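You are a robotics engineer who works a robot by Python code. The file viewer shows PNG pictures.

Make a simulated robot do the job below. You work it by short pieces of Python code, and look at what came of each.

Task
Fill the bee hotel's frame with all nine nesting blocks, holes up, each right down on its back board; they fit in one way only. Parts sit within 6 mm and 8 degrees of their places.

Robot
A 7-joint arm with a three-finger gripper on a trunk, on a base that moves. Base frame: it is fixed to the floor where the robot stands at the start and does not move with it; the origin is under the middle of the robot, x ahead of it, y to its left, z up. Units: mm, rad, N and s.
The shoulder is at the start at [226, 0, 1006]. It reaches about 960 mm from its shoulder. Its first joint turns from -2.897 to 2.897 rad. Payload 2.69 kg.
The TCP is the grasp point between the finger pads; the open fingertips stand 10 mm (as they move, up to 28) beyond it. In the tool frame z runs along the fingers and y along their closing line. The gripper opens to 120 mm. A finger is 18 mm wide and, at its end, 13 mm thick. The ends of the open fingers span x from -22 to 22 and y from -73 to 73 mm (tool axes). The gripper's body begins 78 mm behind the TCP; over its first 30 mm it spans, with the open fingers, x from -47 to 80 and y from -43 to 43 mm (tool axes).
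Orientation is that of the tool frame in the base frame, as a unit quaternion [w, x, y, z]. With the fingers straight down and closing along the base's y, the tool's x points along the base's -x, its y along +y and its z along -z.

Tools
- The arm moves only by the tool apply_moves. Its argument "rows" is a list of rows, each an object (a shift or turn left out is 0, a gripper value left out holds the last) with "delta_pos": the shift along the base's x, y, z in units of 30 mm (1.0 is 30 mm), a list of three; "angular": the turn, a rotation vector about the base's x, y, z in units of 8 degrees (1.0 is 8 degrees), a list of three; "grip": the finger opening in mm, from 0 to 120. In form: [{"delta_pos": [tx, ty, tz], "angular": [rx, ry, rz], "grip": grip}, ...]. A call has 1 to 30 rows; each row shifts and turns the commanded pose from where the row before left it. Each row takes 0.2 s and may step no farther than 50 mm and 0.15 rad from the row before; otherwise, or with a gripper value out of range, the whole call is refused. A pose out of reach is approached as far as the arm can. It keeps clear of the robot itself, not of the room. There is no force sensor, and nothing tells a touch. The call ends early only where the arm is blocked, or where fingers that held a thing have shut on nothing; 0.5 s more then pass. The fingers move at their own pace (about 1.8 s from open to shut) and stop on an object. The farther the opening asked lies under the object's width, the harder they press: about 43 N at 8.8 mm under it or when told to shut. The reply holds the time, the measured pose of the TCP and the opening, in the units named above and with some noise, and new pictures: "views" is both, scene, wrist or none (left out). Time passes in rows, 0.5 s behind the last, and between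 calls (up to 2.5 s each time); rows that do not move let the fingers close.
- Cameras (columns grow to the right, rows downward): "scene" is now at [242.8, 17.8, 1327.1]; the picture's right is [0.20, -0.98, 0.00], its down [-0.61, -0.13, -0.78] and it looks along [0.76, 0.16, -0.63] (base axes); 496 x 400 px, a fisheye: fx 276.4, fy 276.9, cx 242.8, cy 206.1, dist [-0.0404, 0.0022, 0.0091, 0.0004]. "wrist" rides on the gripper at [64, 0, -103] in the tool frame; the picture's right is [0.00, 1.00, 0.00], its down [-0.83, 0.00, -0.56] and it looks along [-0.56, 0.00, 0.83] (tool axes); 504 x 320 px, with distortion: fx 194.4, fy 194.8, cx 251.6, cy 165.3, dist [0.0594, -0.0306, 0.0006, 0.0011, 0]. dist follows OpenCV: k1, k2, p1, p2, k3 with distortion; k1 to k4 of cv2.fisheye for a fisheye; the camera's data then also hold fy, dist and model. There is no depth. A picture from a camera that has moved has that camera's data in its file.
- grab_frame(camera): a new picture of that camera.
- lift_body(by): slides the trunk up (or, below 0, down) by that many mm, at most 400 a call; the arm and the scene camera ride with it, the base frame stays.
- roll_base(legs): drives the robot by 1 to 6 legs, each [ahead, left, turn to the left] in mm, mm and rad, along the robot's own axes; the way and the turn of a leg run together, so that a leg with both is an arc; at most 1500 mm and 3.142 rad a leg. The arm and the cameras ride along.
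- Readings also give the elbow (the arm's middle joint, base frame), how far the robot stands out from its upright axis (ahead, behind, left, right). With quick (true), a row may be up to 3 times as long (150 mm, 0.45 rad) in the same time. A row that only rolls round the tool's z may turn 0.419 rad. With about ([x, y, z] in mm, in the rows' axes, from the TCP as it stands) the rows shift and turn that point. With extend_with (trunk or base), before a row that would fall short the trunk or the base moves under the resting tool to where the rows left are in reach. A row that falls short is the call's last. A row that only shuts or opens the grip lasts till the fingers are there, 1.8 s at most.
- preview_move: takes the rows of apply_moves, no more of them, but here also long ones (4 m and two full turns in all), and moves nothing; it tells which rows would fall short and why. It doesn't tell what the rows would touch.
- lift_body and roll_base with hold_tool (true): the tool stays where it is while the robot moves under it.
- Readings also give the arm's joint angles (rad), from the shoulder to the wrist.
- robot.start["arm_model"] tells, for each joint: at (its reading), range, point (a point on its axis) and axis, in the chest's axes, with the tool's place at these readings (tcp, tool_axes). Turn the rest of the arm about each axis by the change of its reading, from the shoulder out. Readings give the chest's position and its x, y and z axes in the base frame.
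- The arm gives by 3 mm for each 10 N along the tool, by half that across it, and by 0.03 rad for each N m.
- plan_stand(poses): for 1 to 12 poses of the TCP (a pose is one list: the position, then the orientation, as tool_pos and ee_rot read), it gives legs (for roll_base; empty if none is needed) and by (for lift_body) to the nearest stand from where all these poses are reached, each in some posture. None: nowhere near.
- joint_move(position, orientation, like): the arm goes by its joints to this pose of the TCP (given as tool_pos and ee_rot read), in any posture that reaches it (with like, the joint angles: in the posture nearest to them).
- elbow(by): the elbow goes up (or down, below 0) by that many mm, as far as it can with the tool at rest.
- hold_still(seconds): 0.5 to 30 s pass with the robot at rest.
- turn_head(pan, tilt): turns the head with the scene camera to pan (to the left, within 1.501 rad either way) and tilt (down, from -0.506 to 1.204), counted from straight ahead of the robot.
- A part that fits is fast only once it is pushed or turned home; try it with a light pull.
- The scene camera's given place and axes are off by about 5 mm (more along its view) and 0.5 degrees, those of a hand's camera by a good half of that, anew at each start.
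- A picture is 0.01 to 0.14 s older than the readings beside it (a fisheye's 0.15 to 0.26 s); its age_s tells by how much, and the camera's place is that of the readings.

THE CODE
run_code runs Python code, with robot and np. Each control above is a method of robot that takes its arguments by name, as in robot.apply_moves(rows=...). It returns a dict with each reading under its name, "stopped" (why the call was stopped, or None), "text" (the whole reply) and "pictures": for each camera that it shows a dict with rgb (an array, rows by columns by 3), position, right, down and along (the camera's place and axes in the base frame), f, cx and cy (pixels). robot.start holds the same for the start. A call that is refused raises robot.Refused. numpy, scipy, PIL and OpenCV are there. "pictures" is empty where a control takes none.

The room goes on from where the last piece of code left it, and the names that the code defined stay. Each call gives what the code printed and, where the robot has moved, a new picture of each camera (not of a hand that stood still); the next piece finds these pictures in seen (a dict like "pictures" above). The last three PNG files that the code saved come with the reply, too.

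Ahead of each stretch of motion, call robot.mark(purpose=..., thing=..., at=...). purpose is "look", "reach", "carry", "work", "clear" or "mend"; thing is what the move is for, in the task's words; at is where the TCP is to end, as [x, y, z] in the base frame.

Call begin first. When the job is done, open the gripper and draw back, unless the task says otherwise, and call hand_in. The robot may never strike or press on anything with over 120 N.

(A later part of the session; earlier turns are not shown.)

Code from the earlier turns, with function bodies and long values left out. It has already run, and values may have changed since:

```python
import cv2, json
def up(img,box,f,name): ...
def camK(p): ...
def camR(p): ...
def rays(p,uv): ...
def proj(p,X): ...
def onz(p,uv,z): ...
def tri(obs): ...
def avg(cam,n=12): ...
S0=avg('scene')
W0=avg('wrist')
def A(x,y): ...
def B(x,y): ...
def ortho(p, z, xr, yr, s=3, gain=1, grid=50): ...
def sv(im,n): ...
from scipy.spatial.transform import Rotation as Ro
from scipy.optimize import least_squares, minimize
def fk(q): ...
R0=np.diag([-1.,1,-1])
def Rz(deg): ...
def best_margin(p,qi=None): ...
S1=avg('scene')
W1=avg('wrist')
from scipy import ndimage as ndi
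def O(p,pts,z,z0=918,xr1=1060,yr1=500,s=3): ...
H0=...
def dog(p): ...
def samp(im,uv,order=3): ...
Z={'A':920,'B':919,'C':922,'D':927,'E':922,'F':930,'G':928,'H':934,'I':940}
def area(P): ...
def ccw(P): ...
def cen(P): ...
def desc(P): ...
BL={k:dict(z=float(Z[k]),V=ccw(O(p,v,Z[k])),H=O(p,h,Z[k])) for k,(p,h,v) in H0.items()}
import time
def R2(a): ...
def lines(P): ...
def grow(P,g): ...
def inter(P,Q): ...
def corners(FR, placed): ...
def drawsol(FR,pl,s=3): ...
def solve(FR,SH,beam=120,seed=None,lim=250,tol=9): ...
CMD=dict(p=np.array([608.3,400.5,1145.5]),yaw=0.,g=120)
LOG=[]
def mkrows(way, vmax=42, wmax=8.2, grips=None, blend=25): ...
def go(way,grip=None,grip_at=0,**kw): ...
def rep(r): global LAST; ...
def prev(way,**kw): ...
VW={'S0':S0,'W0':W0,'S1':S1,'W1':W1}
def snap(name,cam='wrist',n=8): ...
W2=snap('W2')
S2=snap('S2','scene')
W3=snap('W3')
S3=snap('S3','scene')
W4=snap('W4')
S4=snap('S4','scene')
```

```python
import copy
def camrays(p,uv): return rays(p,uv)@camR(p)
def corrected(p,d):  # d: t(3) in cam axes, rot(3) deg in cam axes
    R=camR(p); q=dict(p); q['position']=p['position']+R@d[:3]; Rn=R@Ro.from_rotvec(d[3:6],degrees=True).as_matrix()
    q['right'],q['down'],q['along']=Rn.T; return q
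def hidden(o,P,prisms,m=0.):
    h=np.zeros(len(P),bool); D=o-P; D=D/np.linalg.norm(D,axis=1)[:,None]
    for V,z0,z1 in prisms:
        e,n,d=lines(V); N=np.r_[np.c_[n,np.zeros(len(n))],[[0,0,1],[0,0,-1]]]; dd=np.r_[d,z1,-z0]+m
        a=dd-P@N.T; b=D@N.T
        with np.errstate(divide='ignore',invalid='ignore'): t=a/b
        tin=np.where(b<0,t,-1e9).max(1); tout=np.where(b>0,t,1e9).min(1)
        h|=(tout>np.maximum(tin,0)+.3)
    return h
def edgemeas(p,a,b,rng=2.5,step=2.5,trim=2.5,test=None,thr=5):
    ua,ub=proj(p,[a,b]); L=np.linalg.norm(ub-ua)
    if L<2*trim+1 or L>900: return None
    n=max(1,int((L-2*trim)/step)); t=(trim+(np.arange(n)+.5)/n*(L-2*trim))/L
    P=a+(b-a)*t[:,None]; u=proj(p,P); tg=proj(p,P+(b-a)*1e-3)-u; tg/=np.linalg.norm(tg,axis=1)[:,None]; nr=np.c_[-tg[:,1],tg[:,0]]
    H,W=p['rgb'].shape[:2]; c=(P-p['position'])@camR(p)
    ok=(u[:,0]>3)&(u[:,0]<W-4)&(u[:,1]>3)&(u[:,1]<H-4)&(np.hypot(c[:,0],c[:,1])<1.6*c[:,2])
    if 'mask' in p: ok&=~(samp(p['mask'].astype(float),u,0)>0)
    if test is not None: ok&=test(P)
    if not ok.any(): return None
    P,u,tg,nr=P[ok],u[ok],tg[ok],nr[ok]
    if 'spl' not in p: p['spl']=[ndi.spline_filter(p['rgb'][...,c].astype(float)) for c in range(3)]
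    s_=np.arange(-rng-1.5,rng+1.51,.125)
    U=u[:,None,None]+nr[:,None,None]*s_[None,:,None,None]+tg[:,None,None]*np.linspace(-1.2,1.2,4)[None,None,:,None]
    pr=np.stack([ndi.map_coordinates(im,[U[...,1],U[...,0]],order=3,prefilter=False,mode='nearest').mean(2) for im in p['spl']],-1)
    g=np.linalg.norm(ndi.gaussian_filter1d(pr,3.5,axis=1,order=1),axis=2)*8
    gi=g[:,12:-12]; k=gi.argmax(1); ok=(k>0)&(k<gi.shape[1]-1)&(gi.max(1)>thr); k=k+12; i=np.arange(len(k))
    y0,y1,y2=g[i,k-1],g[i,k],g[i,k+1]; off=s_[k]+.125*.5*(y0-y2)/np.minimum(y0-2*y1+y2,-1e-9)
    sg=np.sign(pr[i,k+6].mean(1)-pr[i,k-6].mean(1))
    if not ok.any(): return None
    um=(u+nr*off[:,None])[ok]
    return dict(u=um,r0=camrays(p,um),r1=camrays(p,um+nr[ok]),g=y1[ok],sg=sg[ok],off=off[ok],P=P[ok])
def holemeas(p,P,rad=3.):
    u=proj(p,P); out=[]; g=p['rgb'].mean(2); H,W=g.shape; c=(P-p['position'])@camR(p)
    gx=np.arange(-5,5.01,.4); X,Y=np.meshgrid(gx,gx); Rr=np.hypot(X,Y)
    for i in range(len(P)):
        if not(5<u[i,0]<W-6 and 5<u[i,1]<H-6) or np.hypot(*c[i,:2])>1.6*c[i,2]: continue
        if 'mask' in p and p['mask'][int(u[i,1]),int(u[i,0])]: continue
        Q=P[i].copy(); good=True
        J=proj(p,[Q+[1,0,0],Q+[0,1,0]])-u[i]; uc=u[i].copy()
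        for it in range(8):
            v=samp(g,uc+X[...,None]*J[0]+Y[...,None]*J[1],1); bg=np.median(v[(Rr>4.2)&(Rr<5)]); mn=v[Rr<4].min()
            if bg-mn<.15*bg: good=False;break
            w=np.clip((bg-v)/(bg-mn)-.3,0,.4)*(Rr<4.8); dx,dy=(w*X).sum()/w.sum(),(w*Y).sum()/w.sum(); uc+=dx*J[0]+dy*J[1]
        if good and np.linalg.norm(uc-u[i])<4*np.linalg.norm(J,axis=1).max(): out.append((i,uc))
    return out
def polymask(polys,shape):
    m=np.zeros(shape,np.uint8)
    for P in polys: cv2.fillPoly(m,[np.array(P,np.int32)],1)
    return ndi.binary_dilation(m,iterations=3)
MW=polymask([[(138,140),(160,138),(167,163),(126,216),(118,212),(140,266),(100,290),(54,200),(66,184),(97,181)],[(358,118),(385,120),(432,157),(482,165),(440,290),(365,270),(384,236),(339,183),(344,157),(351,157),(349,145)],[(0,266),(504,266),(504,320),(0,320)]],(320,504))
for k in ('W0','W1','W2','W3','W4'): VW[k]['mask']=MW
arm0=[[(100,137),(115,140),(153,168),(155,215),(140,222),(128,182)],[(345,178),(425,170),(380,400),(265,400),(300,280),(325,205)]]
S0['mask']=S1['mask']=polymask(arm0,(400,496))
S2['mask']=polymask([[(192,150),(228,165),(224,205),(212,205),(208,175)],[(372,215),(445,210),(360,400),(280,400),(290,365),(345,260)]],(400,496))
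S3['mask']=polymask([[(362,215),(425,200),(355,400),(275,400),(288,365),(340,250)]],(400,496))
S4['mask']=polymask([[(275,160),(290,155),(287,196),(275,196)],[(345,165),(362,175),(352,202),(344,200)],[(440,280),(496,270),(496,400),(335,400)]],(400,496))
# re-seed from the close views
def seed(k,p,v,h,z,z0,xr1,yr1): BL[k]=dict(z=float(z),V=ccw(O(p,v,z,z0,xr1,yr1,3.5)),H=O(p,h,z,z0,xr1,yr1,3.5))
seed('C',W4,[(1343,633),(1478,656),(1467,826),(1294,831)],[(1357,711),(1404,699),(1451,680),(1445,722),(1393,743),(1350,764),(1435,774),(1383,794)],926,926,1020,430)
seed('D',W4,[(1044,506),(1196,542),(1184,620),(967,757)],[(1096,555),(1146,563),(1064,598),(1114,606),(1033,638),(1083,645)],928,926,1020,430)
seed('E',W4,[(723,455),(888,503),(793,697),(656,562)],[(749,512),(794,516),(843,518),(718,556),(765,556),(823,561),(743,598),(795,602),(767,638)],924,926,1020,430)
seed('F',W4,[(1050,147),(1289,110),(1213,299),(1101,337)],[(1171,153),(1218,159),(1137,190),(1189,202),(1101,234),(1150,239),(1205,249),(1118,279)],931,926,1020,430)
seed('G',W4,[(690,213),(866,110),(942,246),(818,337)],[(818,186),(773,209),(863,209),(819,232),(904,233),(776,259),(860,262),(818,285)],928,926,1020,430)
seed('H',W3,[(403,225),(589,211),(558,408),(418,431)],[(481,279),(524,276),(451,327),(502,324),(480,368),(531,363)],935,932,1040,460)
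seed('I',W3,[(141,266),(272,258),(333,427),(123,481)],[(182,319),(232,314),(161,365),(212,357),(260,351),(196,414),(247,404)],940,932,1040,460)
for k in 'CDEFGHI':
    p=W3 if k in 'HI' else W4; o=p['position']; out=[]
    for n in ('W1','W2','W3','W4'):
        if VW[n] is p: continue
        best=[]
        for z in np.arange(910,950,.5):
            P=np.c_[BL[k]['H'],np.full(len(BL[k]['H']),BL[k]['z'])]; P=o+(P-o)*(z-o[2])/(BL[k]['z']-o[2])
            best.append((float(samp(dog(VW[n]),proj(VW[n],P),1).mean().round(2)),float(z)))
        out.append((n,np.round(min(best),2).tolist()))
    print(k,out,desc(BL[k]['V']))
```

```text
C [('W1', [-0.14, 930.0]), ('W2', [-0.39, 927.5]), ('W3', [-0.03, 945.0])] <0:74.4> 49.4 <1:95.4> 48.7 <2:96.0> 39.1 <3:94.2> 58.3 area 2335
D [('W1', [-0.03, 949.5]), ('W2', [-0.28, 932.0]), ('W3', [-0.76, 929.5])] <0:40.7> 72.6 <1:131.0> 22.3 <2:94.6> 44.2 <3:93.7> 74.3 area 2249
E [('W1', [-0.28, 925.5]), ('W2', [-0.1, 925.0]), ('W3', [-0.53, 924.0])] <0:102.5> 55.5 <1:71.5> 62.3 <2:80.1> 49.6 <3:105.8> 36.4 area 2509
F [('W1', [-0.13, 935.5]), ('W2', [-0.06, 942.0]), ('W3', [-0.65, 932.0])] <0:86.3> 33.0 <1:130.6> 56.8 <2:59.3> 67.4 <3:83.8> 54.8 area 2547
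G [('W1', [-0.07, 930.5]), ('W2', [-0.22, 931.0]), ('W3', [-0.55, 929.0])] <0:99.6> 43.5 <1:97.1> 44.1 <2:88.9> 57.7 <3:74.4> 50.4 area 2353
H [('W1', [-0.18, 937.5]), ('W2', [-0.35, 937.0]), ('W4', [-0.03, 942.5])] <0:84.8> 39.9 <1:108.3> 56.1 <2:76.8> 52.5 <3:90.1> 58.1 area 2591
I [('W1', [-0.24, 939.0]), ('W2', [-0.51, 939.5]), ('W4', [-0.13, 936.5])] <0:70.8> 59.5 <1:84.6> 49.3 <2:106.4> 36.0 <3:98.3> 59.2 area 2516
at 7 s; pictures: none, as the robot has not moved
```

```python
from scipy.sparse import lil_matrix
for k,dz in dict(A=2,B=2).items():
    p,h,v=H0[k]; z=Z[k]+dz; BL[k]=dict(z=float(z),V=ccw(O(p,v,z))+[-3,-3],H=O(p,h,z)+[-3,-3])
FP=np.array([670.5,357,4.4,149,133,65,14.5,926,886.]) # x,y,yaw,w,h,apex,wall,rim,floor
GL=dict(mat=870.,wrist=np.zeros(6),scene=np.zeros(6),base=np.array([-3.,-3,0]),bias=np.zeros(2))
VD={k:np.zeros(6) for k in VW}
def frpoly(F):
    w,h,a=F[3:6]; return np.array([[0,w/2],[0,-w/2],[h,-w/2],[h+a,0],[h,w/2]])@R2(np.radians(F[2])).T+F[:2]
def z3(V,z): return np.c_[V,np.full(len(V),z)]
def walls(F,mat):
    I=frpoly(F); Oo=grow(I,F[6]); return [(ccw(np.array([I[i],I[(i+1)%5],Oo[(i+1)%5],Oo[i]])),mat,F[7]) for i in range(5)]
def getcam(n,GL_=None,VD_=None):
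    G=GL_ or GL; D=VD_ or VD; p=VW[n]; cam='scene' if p['model']=='fisheye' else 'wrist'
    q=corrected(p,G[cam]+D.get(n,np.zeros(6)))
    if n in('S0','W0'):
        Rb=Rz(G['base'][2]); c=np.array([800,200,0]); q['position']=Rb@(q['position']-c)+c+np.r_[G['base'][:2],0]
        for a in('right','down','along'): q[a]=Rb@q[a]
    return q
def points(BL_,F,mat):
    X={}
    for k,b in BL_.items(): X[k]=np.r_[z3(b['V'],b['z']),z3(b['V'],mat),z3(b['H'],b['z'])]
    I=frpoly(F); X['fr']=np.r_[z3(I,F[7]),z3(I,F[8]),z3(grow(I,F[6]),F[7])]
    return X
def edgelist(k):
    if k=='fr': return [(o+i,o+(i+1)%5,w) for o,w in((0,1),(5,.7),(10,1)) for i in range(5)]
    n=len(BL[k]['V']); return [(i,(i+1)%n,1) for i in range(n)]+[(i,i+n,.5) for i in range(n)]+[(n+i,n+(i+1)%n,.35) for i in range(n)]
SKIP={}  # view -> set of things not at their first place
def collect(views,rng):
    X=points(BL,FP,GL['mat']); obs=[]
    for n in views:
        if 'spl' not in VW[n]: VW[n]['spl']=[ndi.spline_filter(VW[n]['rgb'][...,c].astype(float)) for c in range(3)]
        p=getcam(n); sk=SKIP.get(n,())
        pr={k:[(b['V'],GL['mat'],b['z'])] for k,b in BL.items() if k not in sk}; pr['fr']=walls(FP,GL['mat'])
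        for k in X:
            if k in sk: continue
            oth=sum([v for kk,v in pr.items() if kk!=k],[])
            test=lambda P:~(hidden(p['position'],P,pr[k],-.1)|hidden(p['position'],P,oth,3))
            E=[]; els=edgelist(k)
            segs=[proj(p,X[k][[i,j]]) for i,j,w in els]
            for ei,(i,j,w) in enumerate(els):
                m=edgemeas(p,X[k][i],X[k][j],rng,test=test,thr=3 if p['model']=='fisheye' else 5)
                if m is None: continue
                # distance to other edges of the same thing
                uu=proj(p,m['P']); dm=np.full(len(uu),99.)
                for ej,(a,b) in enumerate(segs):
                    if ej==ei: continue
                    mid=X[k][list(els[ej][:2])].mean(0)[None]
                    if hidden(p['position'],mid,pr[k],-.1)[0]: continue
                    t=np.clip((uu-a)@(b-a)/((b-a)@(b-a)+1e-9),0,1); dm=np.minimum(dm,np.linalg.norm(uu-a-t[:,None]*(b-a),axis=1))
                ok=dm>2.6
                for q in np.where(ok)[0]: E.append((i,j,w*min(1,m['g'][q]/(12 if p['model']=='fisheye' else 22)),m['sg'][q],*m['r0'][q],*m['r1'][q],*m['u'][q]))
            Hh=[]
            if k!='fr':
                nv=2*len(BL[k]['V']); P=X[k][nv:]; vis=~hidden(p['position'],P,oth,3)
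                Hh=[(nv+i,*u) for i,u in holemeas(p,P) if vis[i]]
            if E or Hh: obs.append((n,k,np.array(E).reshape(-1,12),np.array(Hh).reshape(-1,3)))
    return obs
def edgeres(p,Xk,E,bias=0):
    C=(Xk-p['position'])@np.array([p['right'],p['down'],p['along']]).T
    N=np.cross(C[E[:,0].astype(int)],C[E[:,1].astype(int)]); d0=(N*E[:,4:7]).sum(1); d1=(N*E[:,7:10]).sum(1)
    return d0/(d1-d0)+bias*E[:,3]
def pack(views):
    return np.concatenate([np.r_[b['z'],b['V'].ravel(),b['H'].ravel()] for b in BL.values()]+[FP,[GL['mat']],GL['wrist'],GL['scene'],GL['base'],GL['bias']]+[VD.setdefault(n,np.zeros(6)) for n in views])
def unpack(x,views):
    i=0;B_={}
    def take(n):
        nonlocal i; i+=n; return x[i-n:i].copy()
    for k,b in BL.items(): B_[k]=dict(z=take(1)[0],V=take(b['V'].size).reshape(-1,2),H=take(b['H'].size).reshape(-1,2))
    F=take(9); G=dict(mat=take(1)[0],wrist=take(6),scene=take(6),base=take(3),bias=take(2)); D={n:take(6) for n in views}
    return B_,F,G,D
def ba(views,rng,iters=6):
    global BL,FP,GL,COV,OBS
    obs=OBS=collect(views,rng)
    def res(x):
        B_,F,G,D=unpack(x,views); X=points(B_,F,G['mat']); cams={n:getcam(n,G,D) for n in views}; r=[]
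        for n,k,E,Hh in obs:
            p=cams[n]; sc=p['model']=='fisheye'; w=(.45 if sc else 1)/.2
            if len(E): r.append(edgeres(p,X[k],E,G['bias'][int(sc)])*E[:,2]*w)
            if len(Hh): r.append((proj(p,X[k][Hh[:,0].astype(int)])-Hh[:,1:]).ravel()*w)
        r=np.concatenate(r)
        pri=[G['wrist']/[2,2,3,.3,.3,.3],G['scene']/[4,4,7,.5,.5,.5],G['base']/[5,5,.3],G['bias']/.3]+[D[n]/([.3,.3,.3,.03,.03,.03] if n[0]=='S' else [.6,.6,.5,.1,.1,.1]) for n in views]
        return r,np.concatenate(pri)
    x=pack(views); r,pr=res(x); f0=np.r_[r,pr]
    J=np.array([(np.concatenate(res(x+1e-3*np.eye(len(x))[i]))-f0)/1e-3 for i in range(len(x))]).T
    for it in range(iters*3):
        r,pr=res(x); w=np.r_[1/(1+(r/(1.5 if it>3 else 5))**2),np.ones(len(pr))]
        Hs=J.T@(J*w[:,None])+1e-4*np.eye(len(x)); x=x-np.linalg.solve(Hs,J.T@(w*np.r_[r,pr]))
    BL,FP,GL,D=unpack(x,views); VD.update(D); COV=unpack(np.sqrt(np.diag(np.linalg.inv(Hs))),views)
    print('n',len(r),'mad',np.median(np.abs(r)).round(2))
def show():
    for k,b in BL.items(): print(k,round(b['z'],1),cen(b['V']).round(1),desc(b['V']))
    print(FP.round(2),{k:np.round(v,2) for k,v in GL.items()}); print(desc(frpoly(FP)),sum(area(b['V']) for b in BL.values()))
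np.set_printoptions(suppress=True,linewidth=160)
t=time.time()
vs=['S0','W0','S1','W1','W2','W3','W4','S4']
for rng in (3.5,2.5,1.5): ba(vs,rng)
show(); print(time.time()-t)
for n in vs: print(n,VD[n].round(2))
```

```text
n 4894 mad 0.27
n 5099 mad 0.26
n 5151 mad 0.26
A 924.0 [724.2 133.6] <0:139.5> 73.9 <1:86.1> 49.8 <2:96.6> 67.4 <3:119.7> 42.7 <4:98.1> 26.0 area 4171
B 925.9 [691.7  22.1] <0:80.4> 52.5 <1:85.5> 66.4 <2:83.8> 38.0 <3:110.3> 60.0 area 2806
C 927.8 [807.1  32.2] <0:73.7> 49.6 <1:95.6> 48.0 <2:95.9> 38.7 <3:94.8> 57.8 area 2300
D 932.0 [841.9 120.7] <0:40.7> 70.4 <1:132.3> 22.4 <2:93.1> 43.3 <3:93.9> 72.7 area 2154
E 923.9 [859.  209.7] <0:102.0> 55.4 <1:71.8> 62.6 <2:80.3> 49.3 <3:105.9> 37.2 area 2527
F 934.0 [951.  99.] <0:85.0> 34.0 <1:131.2> 53.7 <2:60.1> 65.9 <3:83.7> 53.5 area 2440
G 929.8 [950.7 192.2] <0:100.4> 43.1 <1:96.3> 43.3 <2:89.3> 57.1 <3:73.9> 49.5 area 2287
H 934.1 [946.2 317.7] <0:83.5> 41.3 <1:108.4> 55.0 <2:78.0> 52.4 <3:90.0> 58.5 area 2611
I 936.0 [930.9 394.8] <0:69.4> 61.0 <1:85.1> 49.5 <2:105.8> 36.3 <3:99.7> 60.0 area 2579
[668.31 356.07   4.29 151.18 135.38  65.49  14.08 921.9  888.51] {'mat': np.float64(876.91), 'wrist': array([-0.34, -0.32, -1.2 ,  0.4 , -0.14, -0.11]), 'scene': array([-0.75, -0.47,  8.  , -0.27, -0.08, -0.23]), 'base': array([ 2.06, -0.25,  0.01]), 'bias': array([0.1, 0.1])}
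<0:90.0> 151.2 <1:90.0> 135.4 <2:130.9> 100.0 <3:98.2> 100.0 <4:130.9> 135.4 area 25417 23875.41844174775
14.131294250488281
S0 [-0.06  0.19 -0.02 -0.02 -0.01 -0.  ]
W0 [-0.14  0.68  0.05  0.07 -0.06  0.07]
S1 [ 0.15 -0.11 -0.2   0.01  0.02  0.01]
W1 [ 0.62  0.34 -0.1   0.04  0.03 -0.06]
W2 [-0.08 -0.83 -0.75  0.02  0.1  -0.09]
W3 [-0.56 -0.25 -0.1   0.03 -0.1   0.04]
W4 [ 0.12  0.04  0.87 -0.12  0.    0.04]
S4 [-0.1  -0.08  0.24  0.01 -0.   -0.01]
at 7 s; pictures: none, as the robot has not moved
```

```python
def overlay(p,segs,box=None,f=3,gain=1,col=(255,0,0)):
    H,W=p['rgb'].shape[:2]; x0,y0,x1,y1=box or (0,0,W,H)
    im=np.clip(cv2.resize(np.ascontiguousarray(p['rgb'][y0:y1,x0:x1]).astype(np.float32),None,fx=f,fy=f,interpolation=cv2.INTER_CUBIC)*gain,0,255).astype(np.uint8)
    for sg in segs:
        a,b=sg[:2]; P=a+(b-a)*np.linspace(0,1,8)[:,None]; c=(P-p['position'])@camR(p)
        if (np.hypot(c[:,0],c[:,1])>1.7*c[:,2]).any(): continue
        u=((proj(p,P)-[x0,y0]+.5)*f-.5)*16
        cv2.polylines(im,[u.astype(np.int32)],False,sg[2] if len(sg)>2 else col,1,cv2.LINE_AA,4)
    return im
X=points(BL,FP,GL['mat']); segs=[(X[k][i],X[k][j]) for k in X for i,j,w in edgelist(k)]
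sv(overlay(getcam('W2'),segs,(0,0,360,240),4),'b.png'); sv(overlay(getcam('S4'),segs,(120,170,400,340),5,1.6),'c.png')
FR=frpoly(FP); SH={k:grow(b['V'],.6) for k,b in BL.items()}; FRi=grow(FR,-.6)
ims=[]
for sd in (0,1,3):
    t=time.time(); st=solve(FRi,SH,200,FR[sd],200,5); print([round(x[0]) for x in st[:6]],time.time()-t)
    ims.append(np.vstack([drawsol(FR,x[1],2) for x in (st*2)[:2]])); globals()['st%d'%sd]=st
sv(np.hstack(ims),'a.png')
```

```text
[-1037, -813] 4.670442342758179
[-1128] 4.87262749671936
[-1104, -639] 4.879629135131836
at 7 s; pictures: b.png, c.png, a.png
```

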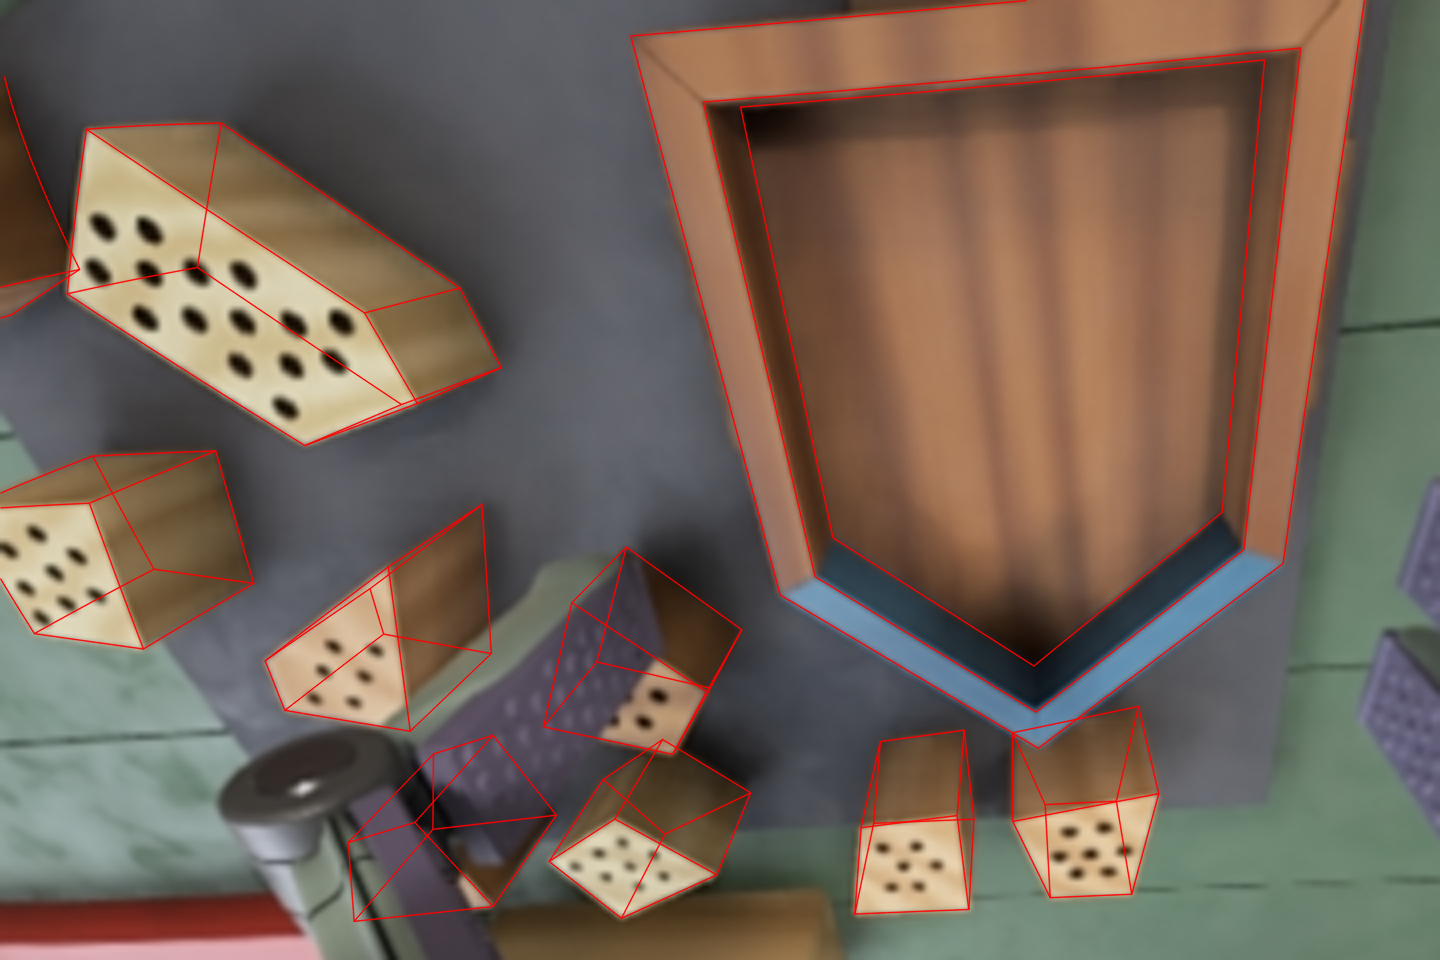

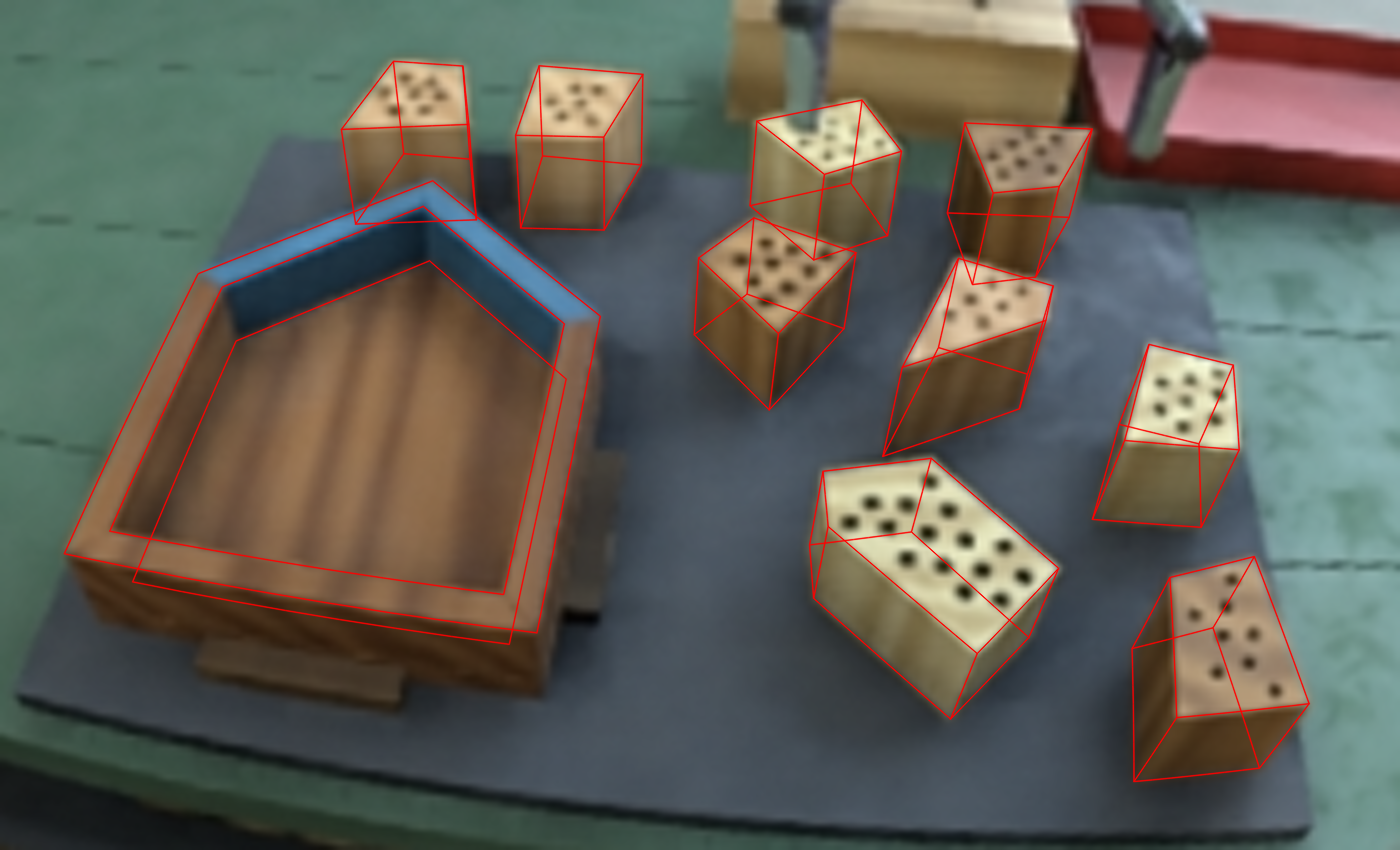

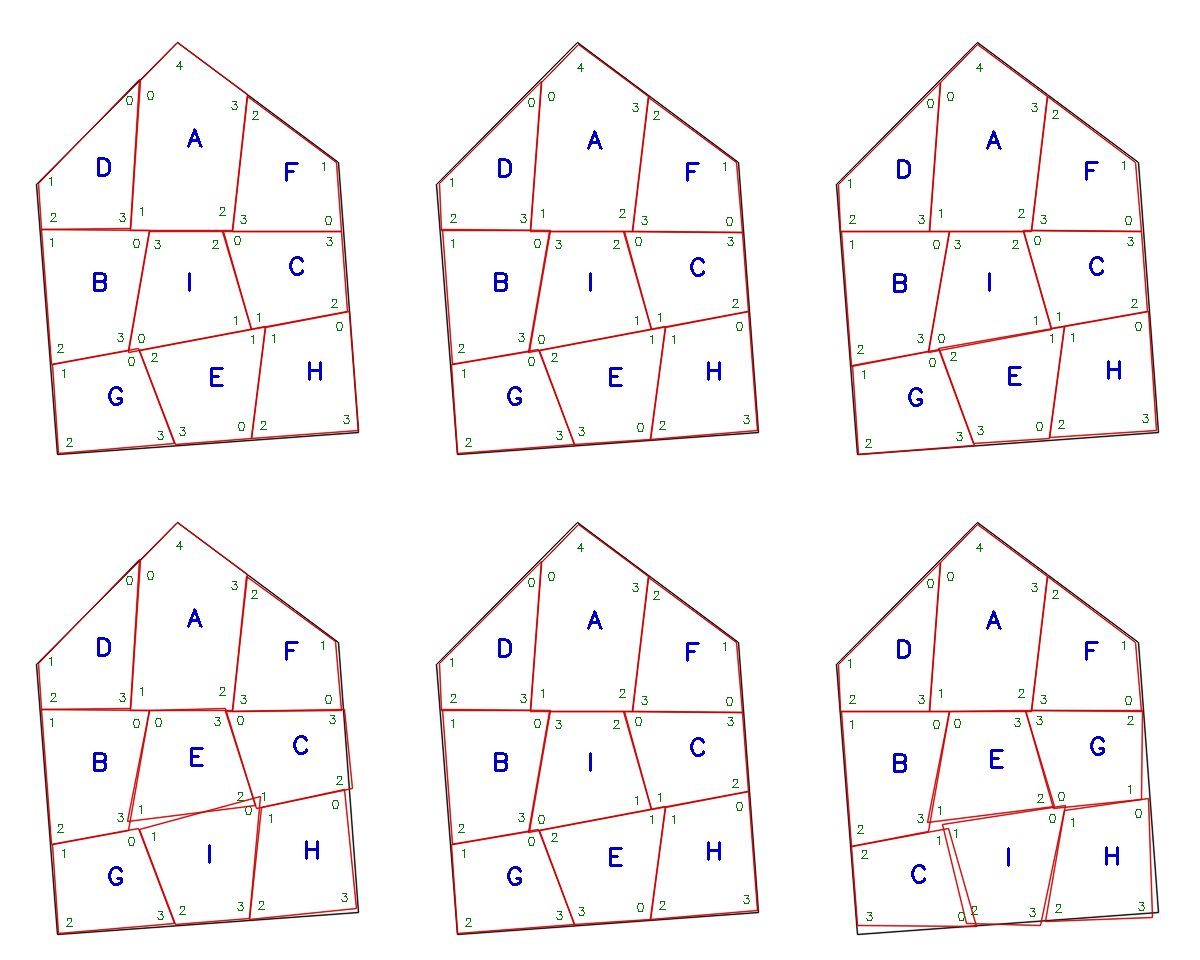

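```python
sol=st1[0][1]
def rigid(P,Q):
    a=P-P.mean(0); b=Q-Q.mean(0); return np.degrees(np.arctan2((a[:,0]*b[:,1]-a[:,1]*b[:,0]).sum(),(a*b).sum()))
TG={k:np.r_[cen(sol[k]),rigid(SH[k],sol[k])] for k in sol}
def placed(k,t): V=BL[k]['V']; return (V-cen(V))@R2(np.radians(t[2])).T+t[:2]
# seams: (block,edge,other,edge); frame edges 0 foot,1 right,2 right roof,3 left roof,4 left
SEAMS=[('G',2,'fr',0),('E',3,'fr',0),('H',2,'fr',0),('H',3,'fr',1),('C',2,'fr',1),('F',0,'fr',1),('F',1,'fr',2),('A',3,'fr',2),('A',4,'fr',3),('D',0,'fr',3),('D',1,'fr',4),('B',1,'fr',4),('G',1,'fr',4),
('D',3,'A',0),('F',2,'A',2),('B',3,'I',3),('C',0,'I',1),('G',3,'E',2),('H',1,'E',0),('D',2,'B',0),('B',0,'A',1),('I',2,'A',1),('F',3,'C',3),('C',3,'A',1),('B',2,'G',0),('I',0,'E',1),('H',0,'C',1),('I',0,'G',0),('C',1,'E',1)]
def gap(Pa,i,Pb,j,fr):
    e,n,d=lines(Pb); a,b=Pa[i],Pa[(i+1)%len(Pa)]; lo,hi=sorted([e[j]@Pb[j],e[j]@Pb[(j+1)%len(Pb)]])
    ta,tb=e[j]@a,e[j]@b; pts=[a+(b-a)*(np.clip(t,lo,hi)-ta)/(tb-ta) for t in (ta,tb)]
    return np.array([(n[j]@q-d[j])*(-1 if fr else 1) for q in pts])
def layout(wall=None):
    ks=list(TG)
    def f(x):
        P={k:placed(k,x[3*i:3*i+3]) for i,k in enumerate(ks)}; P['fr']=frpoly(FP)
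        return np.concatenate([gap(P[a],i,P[b],j,b=='fr')-((x[-2] if wall is None else wall) if b=='fr' else x[-1]) for a,i,b,j in SEAMS]+[[.05*(x[-1]-x[-2])]])
    r=least_squares(f,np.r_[np.concatenate([TG[k] for k in ks]),1,1]); print('gaps wall,inner',r.x[-2:].round(2),'rms',r.fun.std().round(2),'max',np.abs(r.fun).max().round(2))
    return {k:r.x[3*i:3*i+3] for i,k in enumerate(ks)}
TG=layout(); T2=layout(.6)
for k in 'AFDGHBCEI':
    V=BL[k]['V']; e,n,d=lines(V); print(k,TG[k].round(1),(T2[k]-TG[k]).round(1),'h',round(BL[k]['z']-GL['mat'],1))
    for i in range(len(V)):
        j=np.argmin(n@n[i]); a=np.degrees(np.arccos(-n[i]@n[j]))
        if a<18:
            y=(np.degrees(np.arctan2(n[i,1],n[i,0]))-90-60)%360-300
            print('    two fingers on',i,'one on',j,'wedge',round(a,1),'yaw pick',round(y),'place',round((y+TG[k][2]-75)%360-285))
```

```text
gaps wall,inner [1.06 1.34] rms 0.13 max 0.36
gaps wall,inner [1.77 1.77] rms 0.14 max 0.4
A [816.2 366.3 -54.8] [0.5 0.  0. ] h 47.1
    two fingers on 0 one on 2 wedge 2.7 yaw pick 51 place -4
    two fingers on 2 one on 0 wedge 2.7 yaw pick -132 place -187
F [799.9 317.7  74.8] [ 0.4 -0.4  0. ] h 57.1
    two fingers on 0 one on 2 wedge 11.3 yaw pick -250 place -175
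    two fingers on 2 one on 0 wedge 11.3 yaw pick -82 place -7
D [ 801.4  412.4 -167.2] [ 0.3  0.4 -0. ] h 55.0
    two fingers on 1 one on 3 wedge 7.0 yaw pick -190 place 3
    two fingers on 3 one on 1 wedge 7.0 yaw pick -17 place -184
G [687.1 406.6 154.2] [-0.5  0.4 -0. ] h 52.9
    two fingers on 0 one on 2 wedge 5.7 yaw pick -234 place -80
    two fingers on 1 one on 3 wedge 16.7 yaw pick -150 place 4
    two fingers on 2 one on 0 wedge 5.7 yaw pick -60 place -266
    two fingers on 3 one on 1 wedge 16.7 yaw pick 46 place -160
H [ 700.1  306.9 -179.3] [-0.4 -0.5 -0. ] h 57.2
    two fingers on 0 one on 2 wedge 6.4 yaw pick -260 place -79
    two fingers on 1 one on 3 wedge 11.9 yaw pick -188 place -8
    two fingers on 2 one on 0 wedge 6.4 yaw pick -86 place -266
    two fingers on 3 one on 1 wedge 11.9 yaw pick 3 place -176
B [744.4 414.2 169.8] [-0.   0.5  0. ] h 48.9
    two fingers on 0 one on 2 wedge 10.7 yaw pick -260 place -90
    two fingers on 1 one on 3 wedge 14.1 yaw pick -166 place 4
    two fingers on 2 one on 0 wedge 10.7 yaw pick -69 place -260
    two fingers on 3 one on 1 wedge 14.1 yaw pick 0 place -190
C [752.4 315.2 -76.2] [ 0.  -0.5 -0. ] h 50.9
    two fingers on 0 one on 2 wedge 11.5 yaw pick -268 place 16
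    two fingers on 1 one on 3 wedge 10.8 yaw pick -184 place -260
    two fingers on 2 one on 0 wedge 11.5 yaw pick -99 place -176
    two fingers on 3 one on 1 wedge 10.8 yaw pick -14 place -91
E [697.  356.2 126.9] [-0.5 -0.  -0. ] h 46.9
    two fingers on 1 one on 3 wedge 6.2 yaw pick -206 place -79
    two fingers on 3 one on 1 wedge 6.2 yaw pick -33 place -266
I [744.8 366.4  -4.7] [ 0. -0. -0.] h 59.1
    two fingers on 0 one on 2 wedge 10.9 yaw pick -255 place -259
    two fingers on 2 one on 0 wedge 10.9 yaw pick -86 place -90
at 7 s; pictures: none, as the robot has not moved
```

```python
def toolR(r): q=r['ee_rot']; return Ro.from_quat([q[1],q[2],q[3],q[0]]).as_matrix()
Rc_nom=np.array([[0,1,0],[-.83,0,-.557],[-.557,0,.83]]).T; u_,_,v_=np.linalg.svd(Rc_nom); Rc_nom=u_@v_
for n in ('W2','W3','W4'):
    p=VW[n]; r=p['rd']; Rt=toolR(r); print(n,((p['position']-r['tool_pos'])@Rt).round(1),Ro.from_matrix(Rc_nom.T@Rt.T@camR(p)).as_rotvec(degrees=True).round(2))
    g=getcam(n); Rt2=camR(corrected(p,VD[n]))@Rc_nom.T; print('   vis tcp - cmd',(corrected(p,VD[n])['position']-Rt2@[64,0,-103]-p['cmd'][0]).round(1))
def toolcam(p):
    q=dict(p); q['position']=np.array([64.,0,-103]); q['right'],q['down'],q['along']=Rc_nom.T; return corrected(q,GL['wrist'])
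def ony(p,uv,y):
    q=toolcam(p); d=rays(q,uv); return q['position']+d*((y-q['position'][1])/d[:,1])[:,None]
def crop(p,box,f,gain=1):
    x0,y0,x1,y1=box; return cv2.resize(np.ascontiguousarray(p['rgb'][y0:y1,x0:x1]).astype(np.float32),None,fx=f,fy=f,interpolation=cv2.INTER_CUBIC)*gain
sv(np.hstack([crop(W2,(90,110,180,240),8,1.4),crop(W2,(330,110,440,240),8,1.4)]),'a.png')
prev([([724,134,990],51),([724,134,935],51)])
prev([([724,134,990],-132),([724,134,935],-132)])
```

```text
W2 [  63.6    0.2 -105.1] [ 0.1   0.04 -0.11]
   vis tcp - cmd [ 1.4 -1.5  2.3]
W3 [  63.6    0.3 -104.3] [ 0.08  0.15 -0.22]
   vis tcp - cmd [ 1.5 -1.3  1.1]
W4 [  63.8   -1.  -104.9] [-0.07  0.09 -0.2 ]
   vis tcp - cmd [0.4 0.7 0.8]
9 every row is in reach
19 every row is in reach
at 7 s; pictures: scene, wrist, a.png
```

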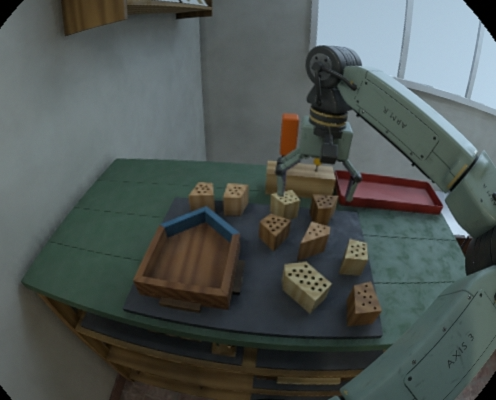

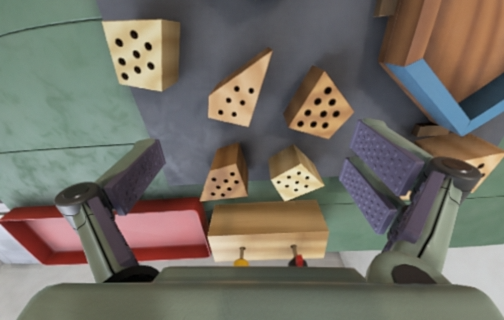

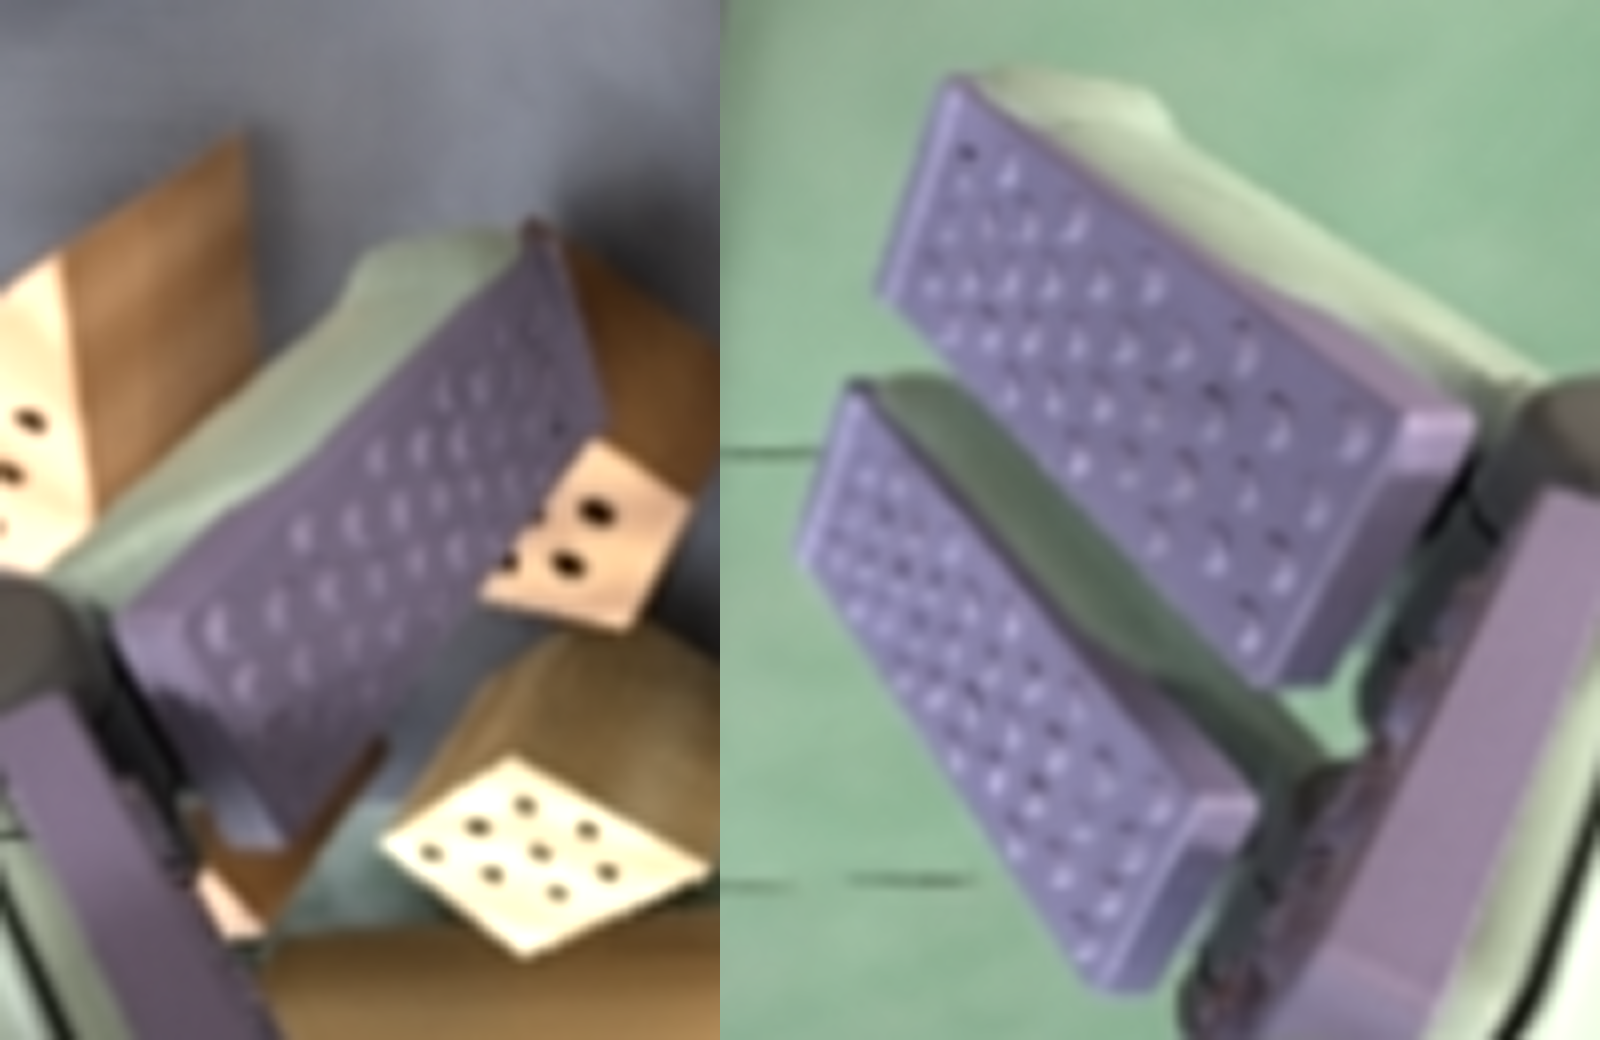

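```python
CT=np.array([63.7,-.2,-104.8]); RcT=Rc_nom@Ro.from_rotvec([.04,.09,-.18],degrees=True).as_matrix()
def toolcam(p):
    q=dict(p); q['position']=CT; q['right'],q['down'],q['along']=RcT.T; return corrected(q,GL['wrist'])
def C_(pts,x0,y0,f): return (np.array(pts,float)+.5)/f-.5+[x0,y0]
print(ony(W2,C_([(948-720,70),(875-720,295),(846-720,378),(794-720,555),(1405-720,408),(1255-720,692),(1195-720,795),(1090-720,992)],330,110,8),59.9).round(1))
print(ony(W2,C_([(555,228),(612,425),(165,612),(290,845)],90,110,8),-59.9).round(1))
# grips: two fingers flush on edge i, one finger on edge j; u = place along the tool's x from the centroid
def grip(k,i,j,u=0.):
    V=BL[k]['V']; c=cen(V); e,n,d=lines(V); yv=n[i]; xv=np.array([-yv[1],yv[0]])
    yaw=(np.degrees(np.arctan2(yv[1],yv[0]))-90-60)%360-300
    L=np.c_[(V-c)@xv-u,(V-c)@yv]; a,b=L[j],L[(j+1)%len(V)]; lo,hi=sorted([a[0],b[0]])
    ys=[a[1]+(b[1]-a[1])*(np.clip(x,lo,hi)-a[0])/(b[0]-a[0]) for x in(-9,9)]
    y1=L[i,1]; y0=min(ys)
    return dict(c=c+xv*u+yv*(y0+y1)/2,yaw=yaw,w=y1-y0,two=np.sort([L[i,0],L[(i+1)%len(V),0]]).round(1),one=np.round([lo,hi],1),touch=(-9,9)[int(np.argmin(ys))])
def fingers(c,yaw,w,t=15):
    R=R2(np.radians(yaw))
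    return [ccw(np.array([[-x0,y0],[-x1,y0],[-x1,y1],[-x0,y1]])@R.T+c) for x0,x1,y0,y1 in((-22,22,w/2,w/2+t),(-9,9,-w/2-t,-w/2))]
def sep(P,Q):
    return max(max(((B_@n.T)-d).min(0)) for (e,n,d),B_ in((lines(P),Q),(lines(Q),P)))
GR={'A':(0,2,0),'F':(2,0,0),'D':(3,1,0),'G':(0,2,0),'C':(2,0,0),'H':(1,3,0),'B':(3,1,0),'E':(1,3,0),'I':(0,2,0)}
for k,(i,j,u) in GR.items():
    g=grip(k,i,j,u); ks=list(GR)[list(GR).index(k)+1:]
    cl=min([(round(float(sep(f,BL[o]['V'])),1),o) for f in fingers(g['c'],g['yaw'],g['w']+18) for o in ks] or [0])
    print(k,{a:np.round(b,1).tolist() for a,b in g.items()},cl)
```

```text
[[ 25.   59.9   3.5]
 [  7.   59.9   3.5]
 [ -0.7  59.9   3.9]
 [-18.2  59.9   3.3]
 [ 25.6  59.9 -42.7]
 [  8.3  59.9 -43. ]
 [  0.6  59.9 -42.8]
 [-16.1  59.9 -42.8]]
[[  9.8 -59.9   8.5]
 [ -8.9 -59.9   8.5]
 [ 11.3 -59.9 -41.1]
 [ -6.7 -59.9 -40.7]]
A {'c': [725.0, 133.0], 'yaw': 50.7, 'w': 52.0, 'two': [-31.0, 42.9], 'one': [-27.8, 39.5], 'touch': -9} (39.4, 'C')
F {'c': [947.8, 98.5], 'yaw': -81.5, 'w': 50.7, 'two': [-38.3, 27.6], 'one': [-11.6, 21.7], 'touch': 9} (32.8, 'D')
D {'c': [840.6, 116.5], 'yaw': -16.9, 'w': 45.9, 'two': [-25.0, 47.7], 'one': [-27.9, -5.7], 'touch': 9} (19.8, 'E')
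G {'c': [950.2, 191.8], 'yaw': -234.1, 'w': 46.7, 'two': [-20.0, 23.1], 'one': [-29.0, 27.9], 'touch': -9} (20.9, 'E')
C {'c': [807.1, 32.1], 'yaw': -99.5, 'w': 54.6, 'two': [-20.0, 18.8], 'one': [-24.9, 23.7], 'touch': 9} (30.3, 'B')
H {'c': [946.4, 318.9], 'yaw': -188.4, 'w': 48.6, 'two': [-22.6, 32.4], 'one': [-35.7, 21.5], 'touch': 9} (4.7, 'I')
B {'c': [691.7, 20.7], 'yaw': 0.2, 'w': 47.8, 'two': [-26.2, 33.8], 'one': [-39.4, 25.0], 'touch': 9} (167.7, 'E')
E {'c': [860.2, 212.1], 'yaw': -206.3, 'w': 51.9, 'two': [-32.9, 29.7], 'one': [-15.6, 21.3], 'touch': -9} (108.6, 'I')
I {'c': [934.3, 395.8], 'yaw': -254.8, 'w': 55.5, 'two': [-33.7, 27.3], 'one': [-12.6, 23.0], 'touch': -9} 0
at 7 s; pictures: none, as the robot has not moved
```

```python
WPRI=GL['wrist'].copy(); WPRI[:3]+=RcT.T@[-1.95,-1.35,3.5]; print(WPRI)
g=grip('A',*GR['A'])
robot.mark(purpose='reach',thing='nesting block A (under the ridge)',at=[*g['c'].round(1),938])
r=go([([*g['c'],975],g['yaw'])],grip=72); W5=snap('W5'); S5=snap('S5','scene')
sv(crop(W5,(100,30,420,270),5,1.1),'a.png')
```

```text
[-1.69452713 -0.65310051  2.79183032  0.39536411 -0.13563733 -0.10968887]
t 9.3 cmd [725. 133. 975.] 50.7 err [1.1 0.8 0. ] [ 0.05 -0.1   0.08] w 71.7 q [1.237, 1.759, -1.045, 2.199, -1.094, 1.862, -2.948] elb [541.7, -151.3, 1088.9] [-583.0, 30.0]
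at 9 s; pictures: scene, wrist, a.png
```

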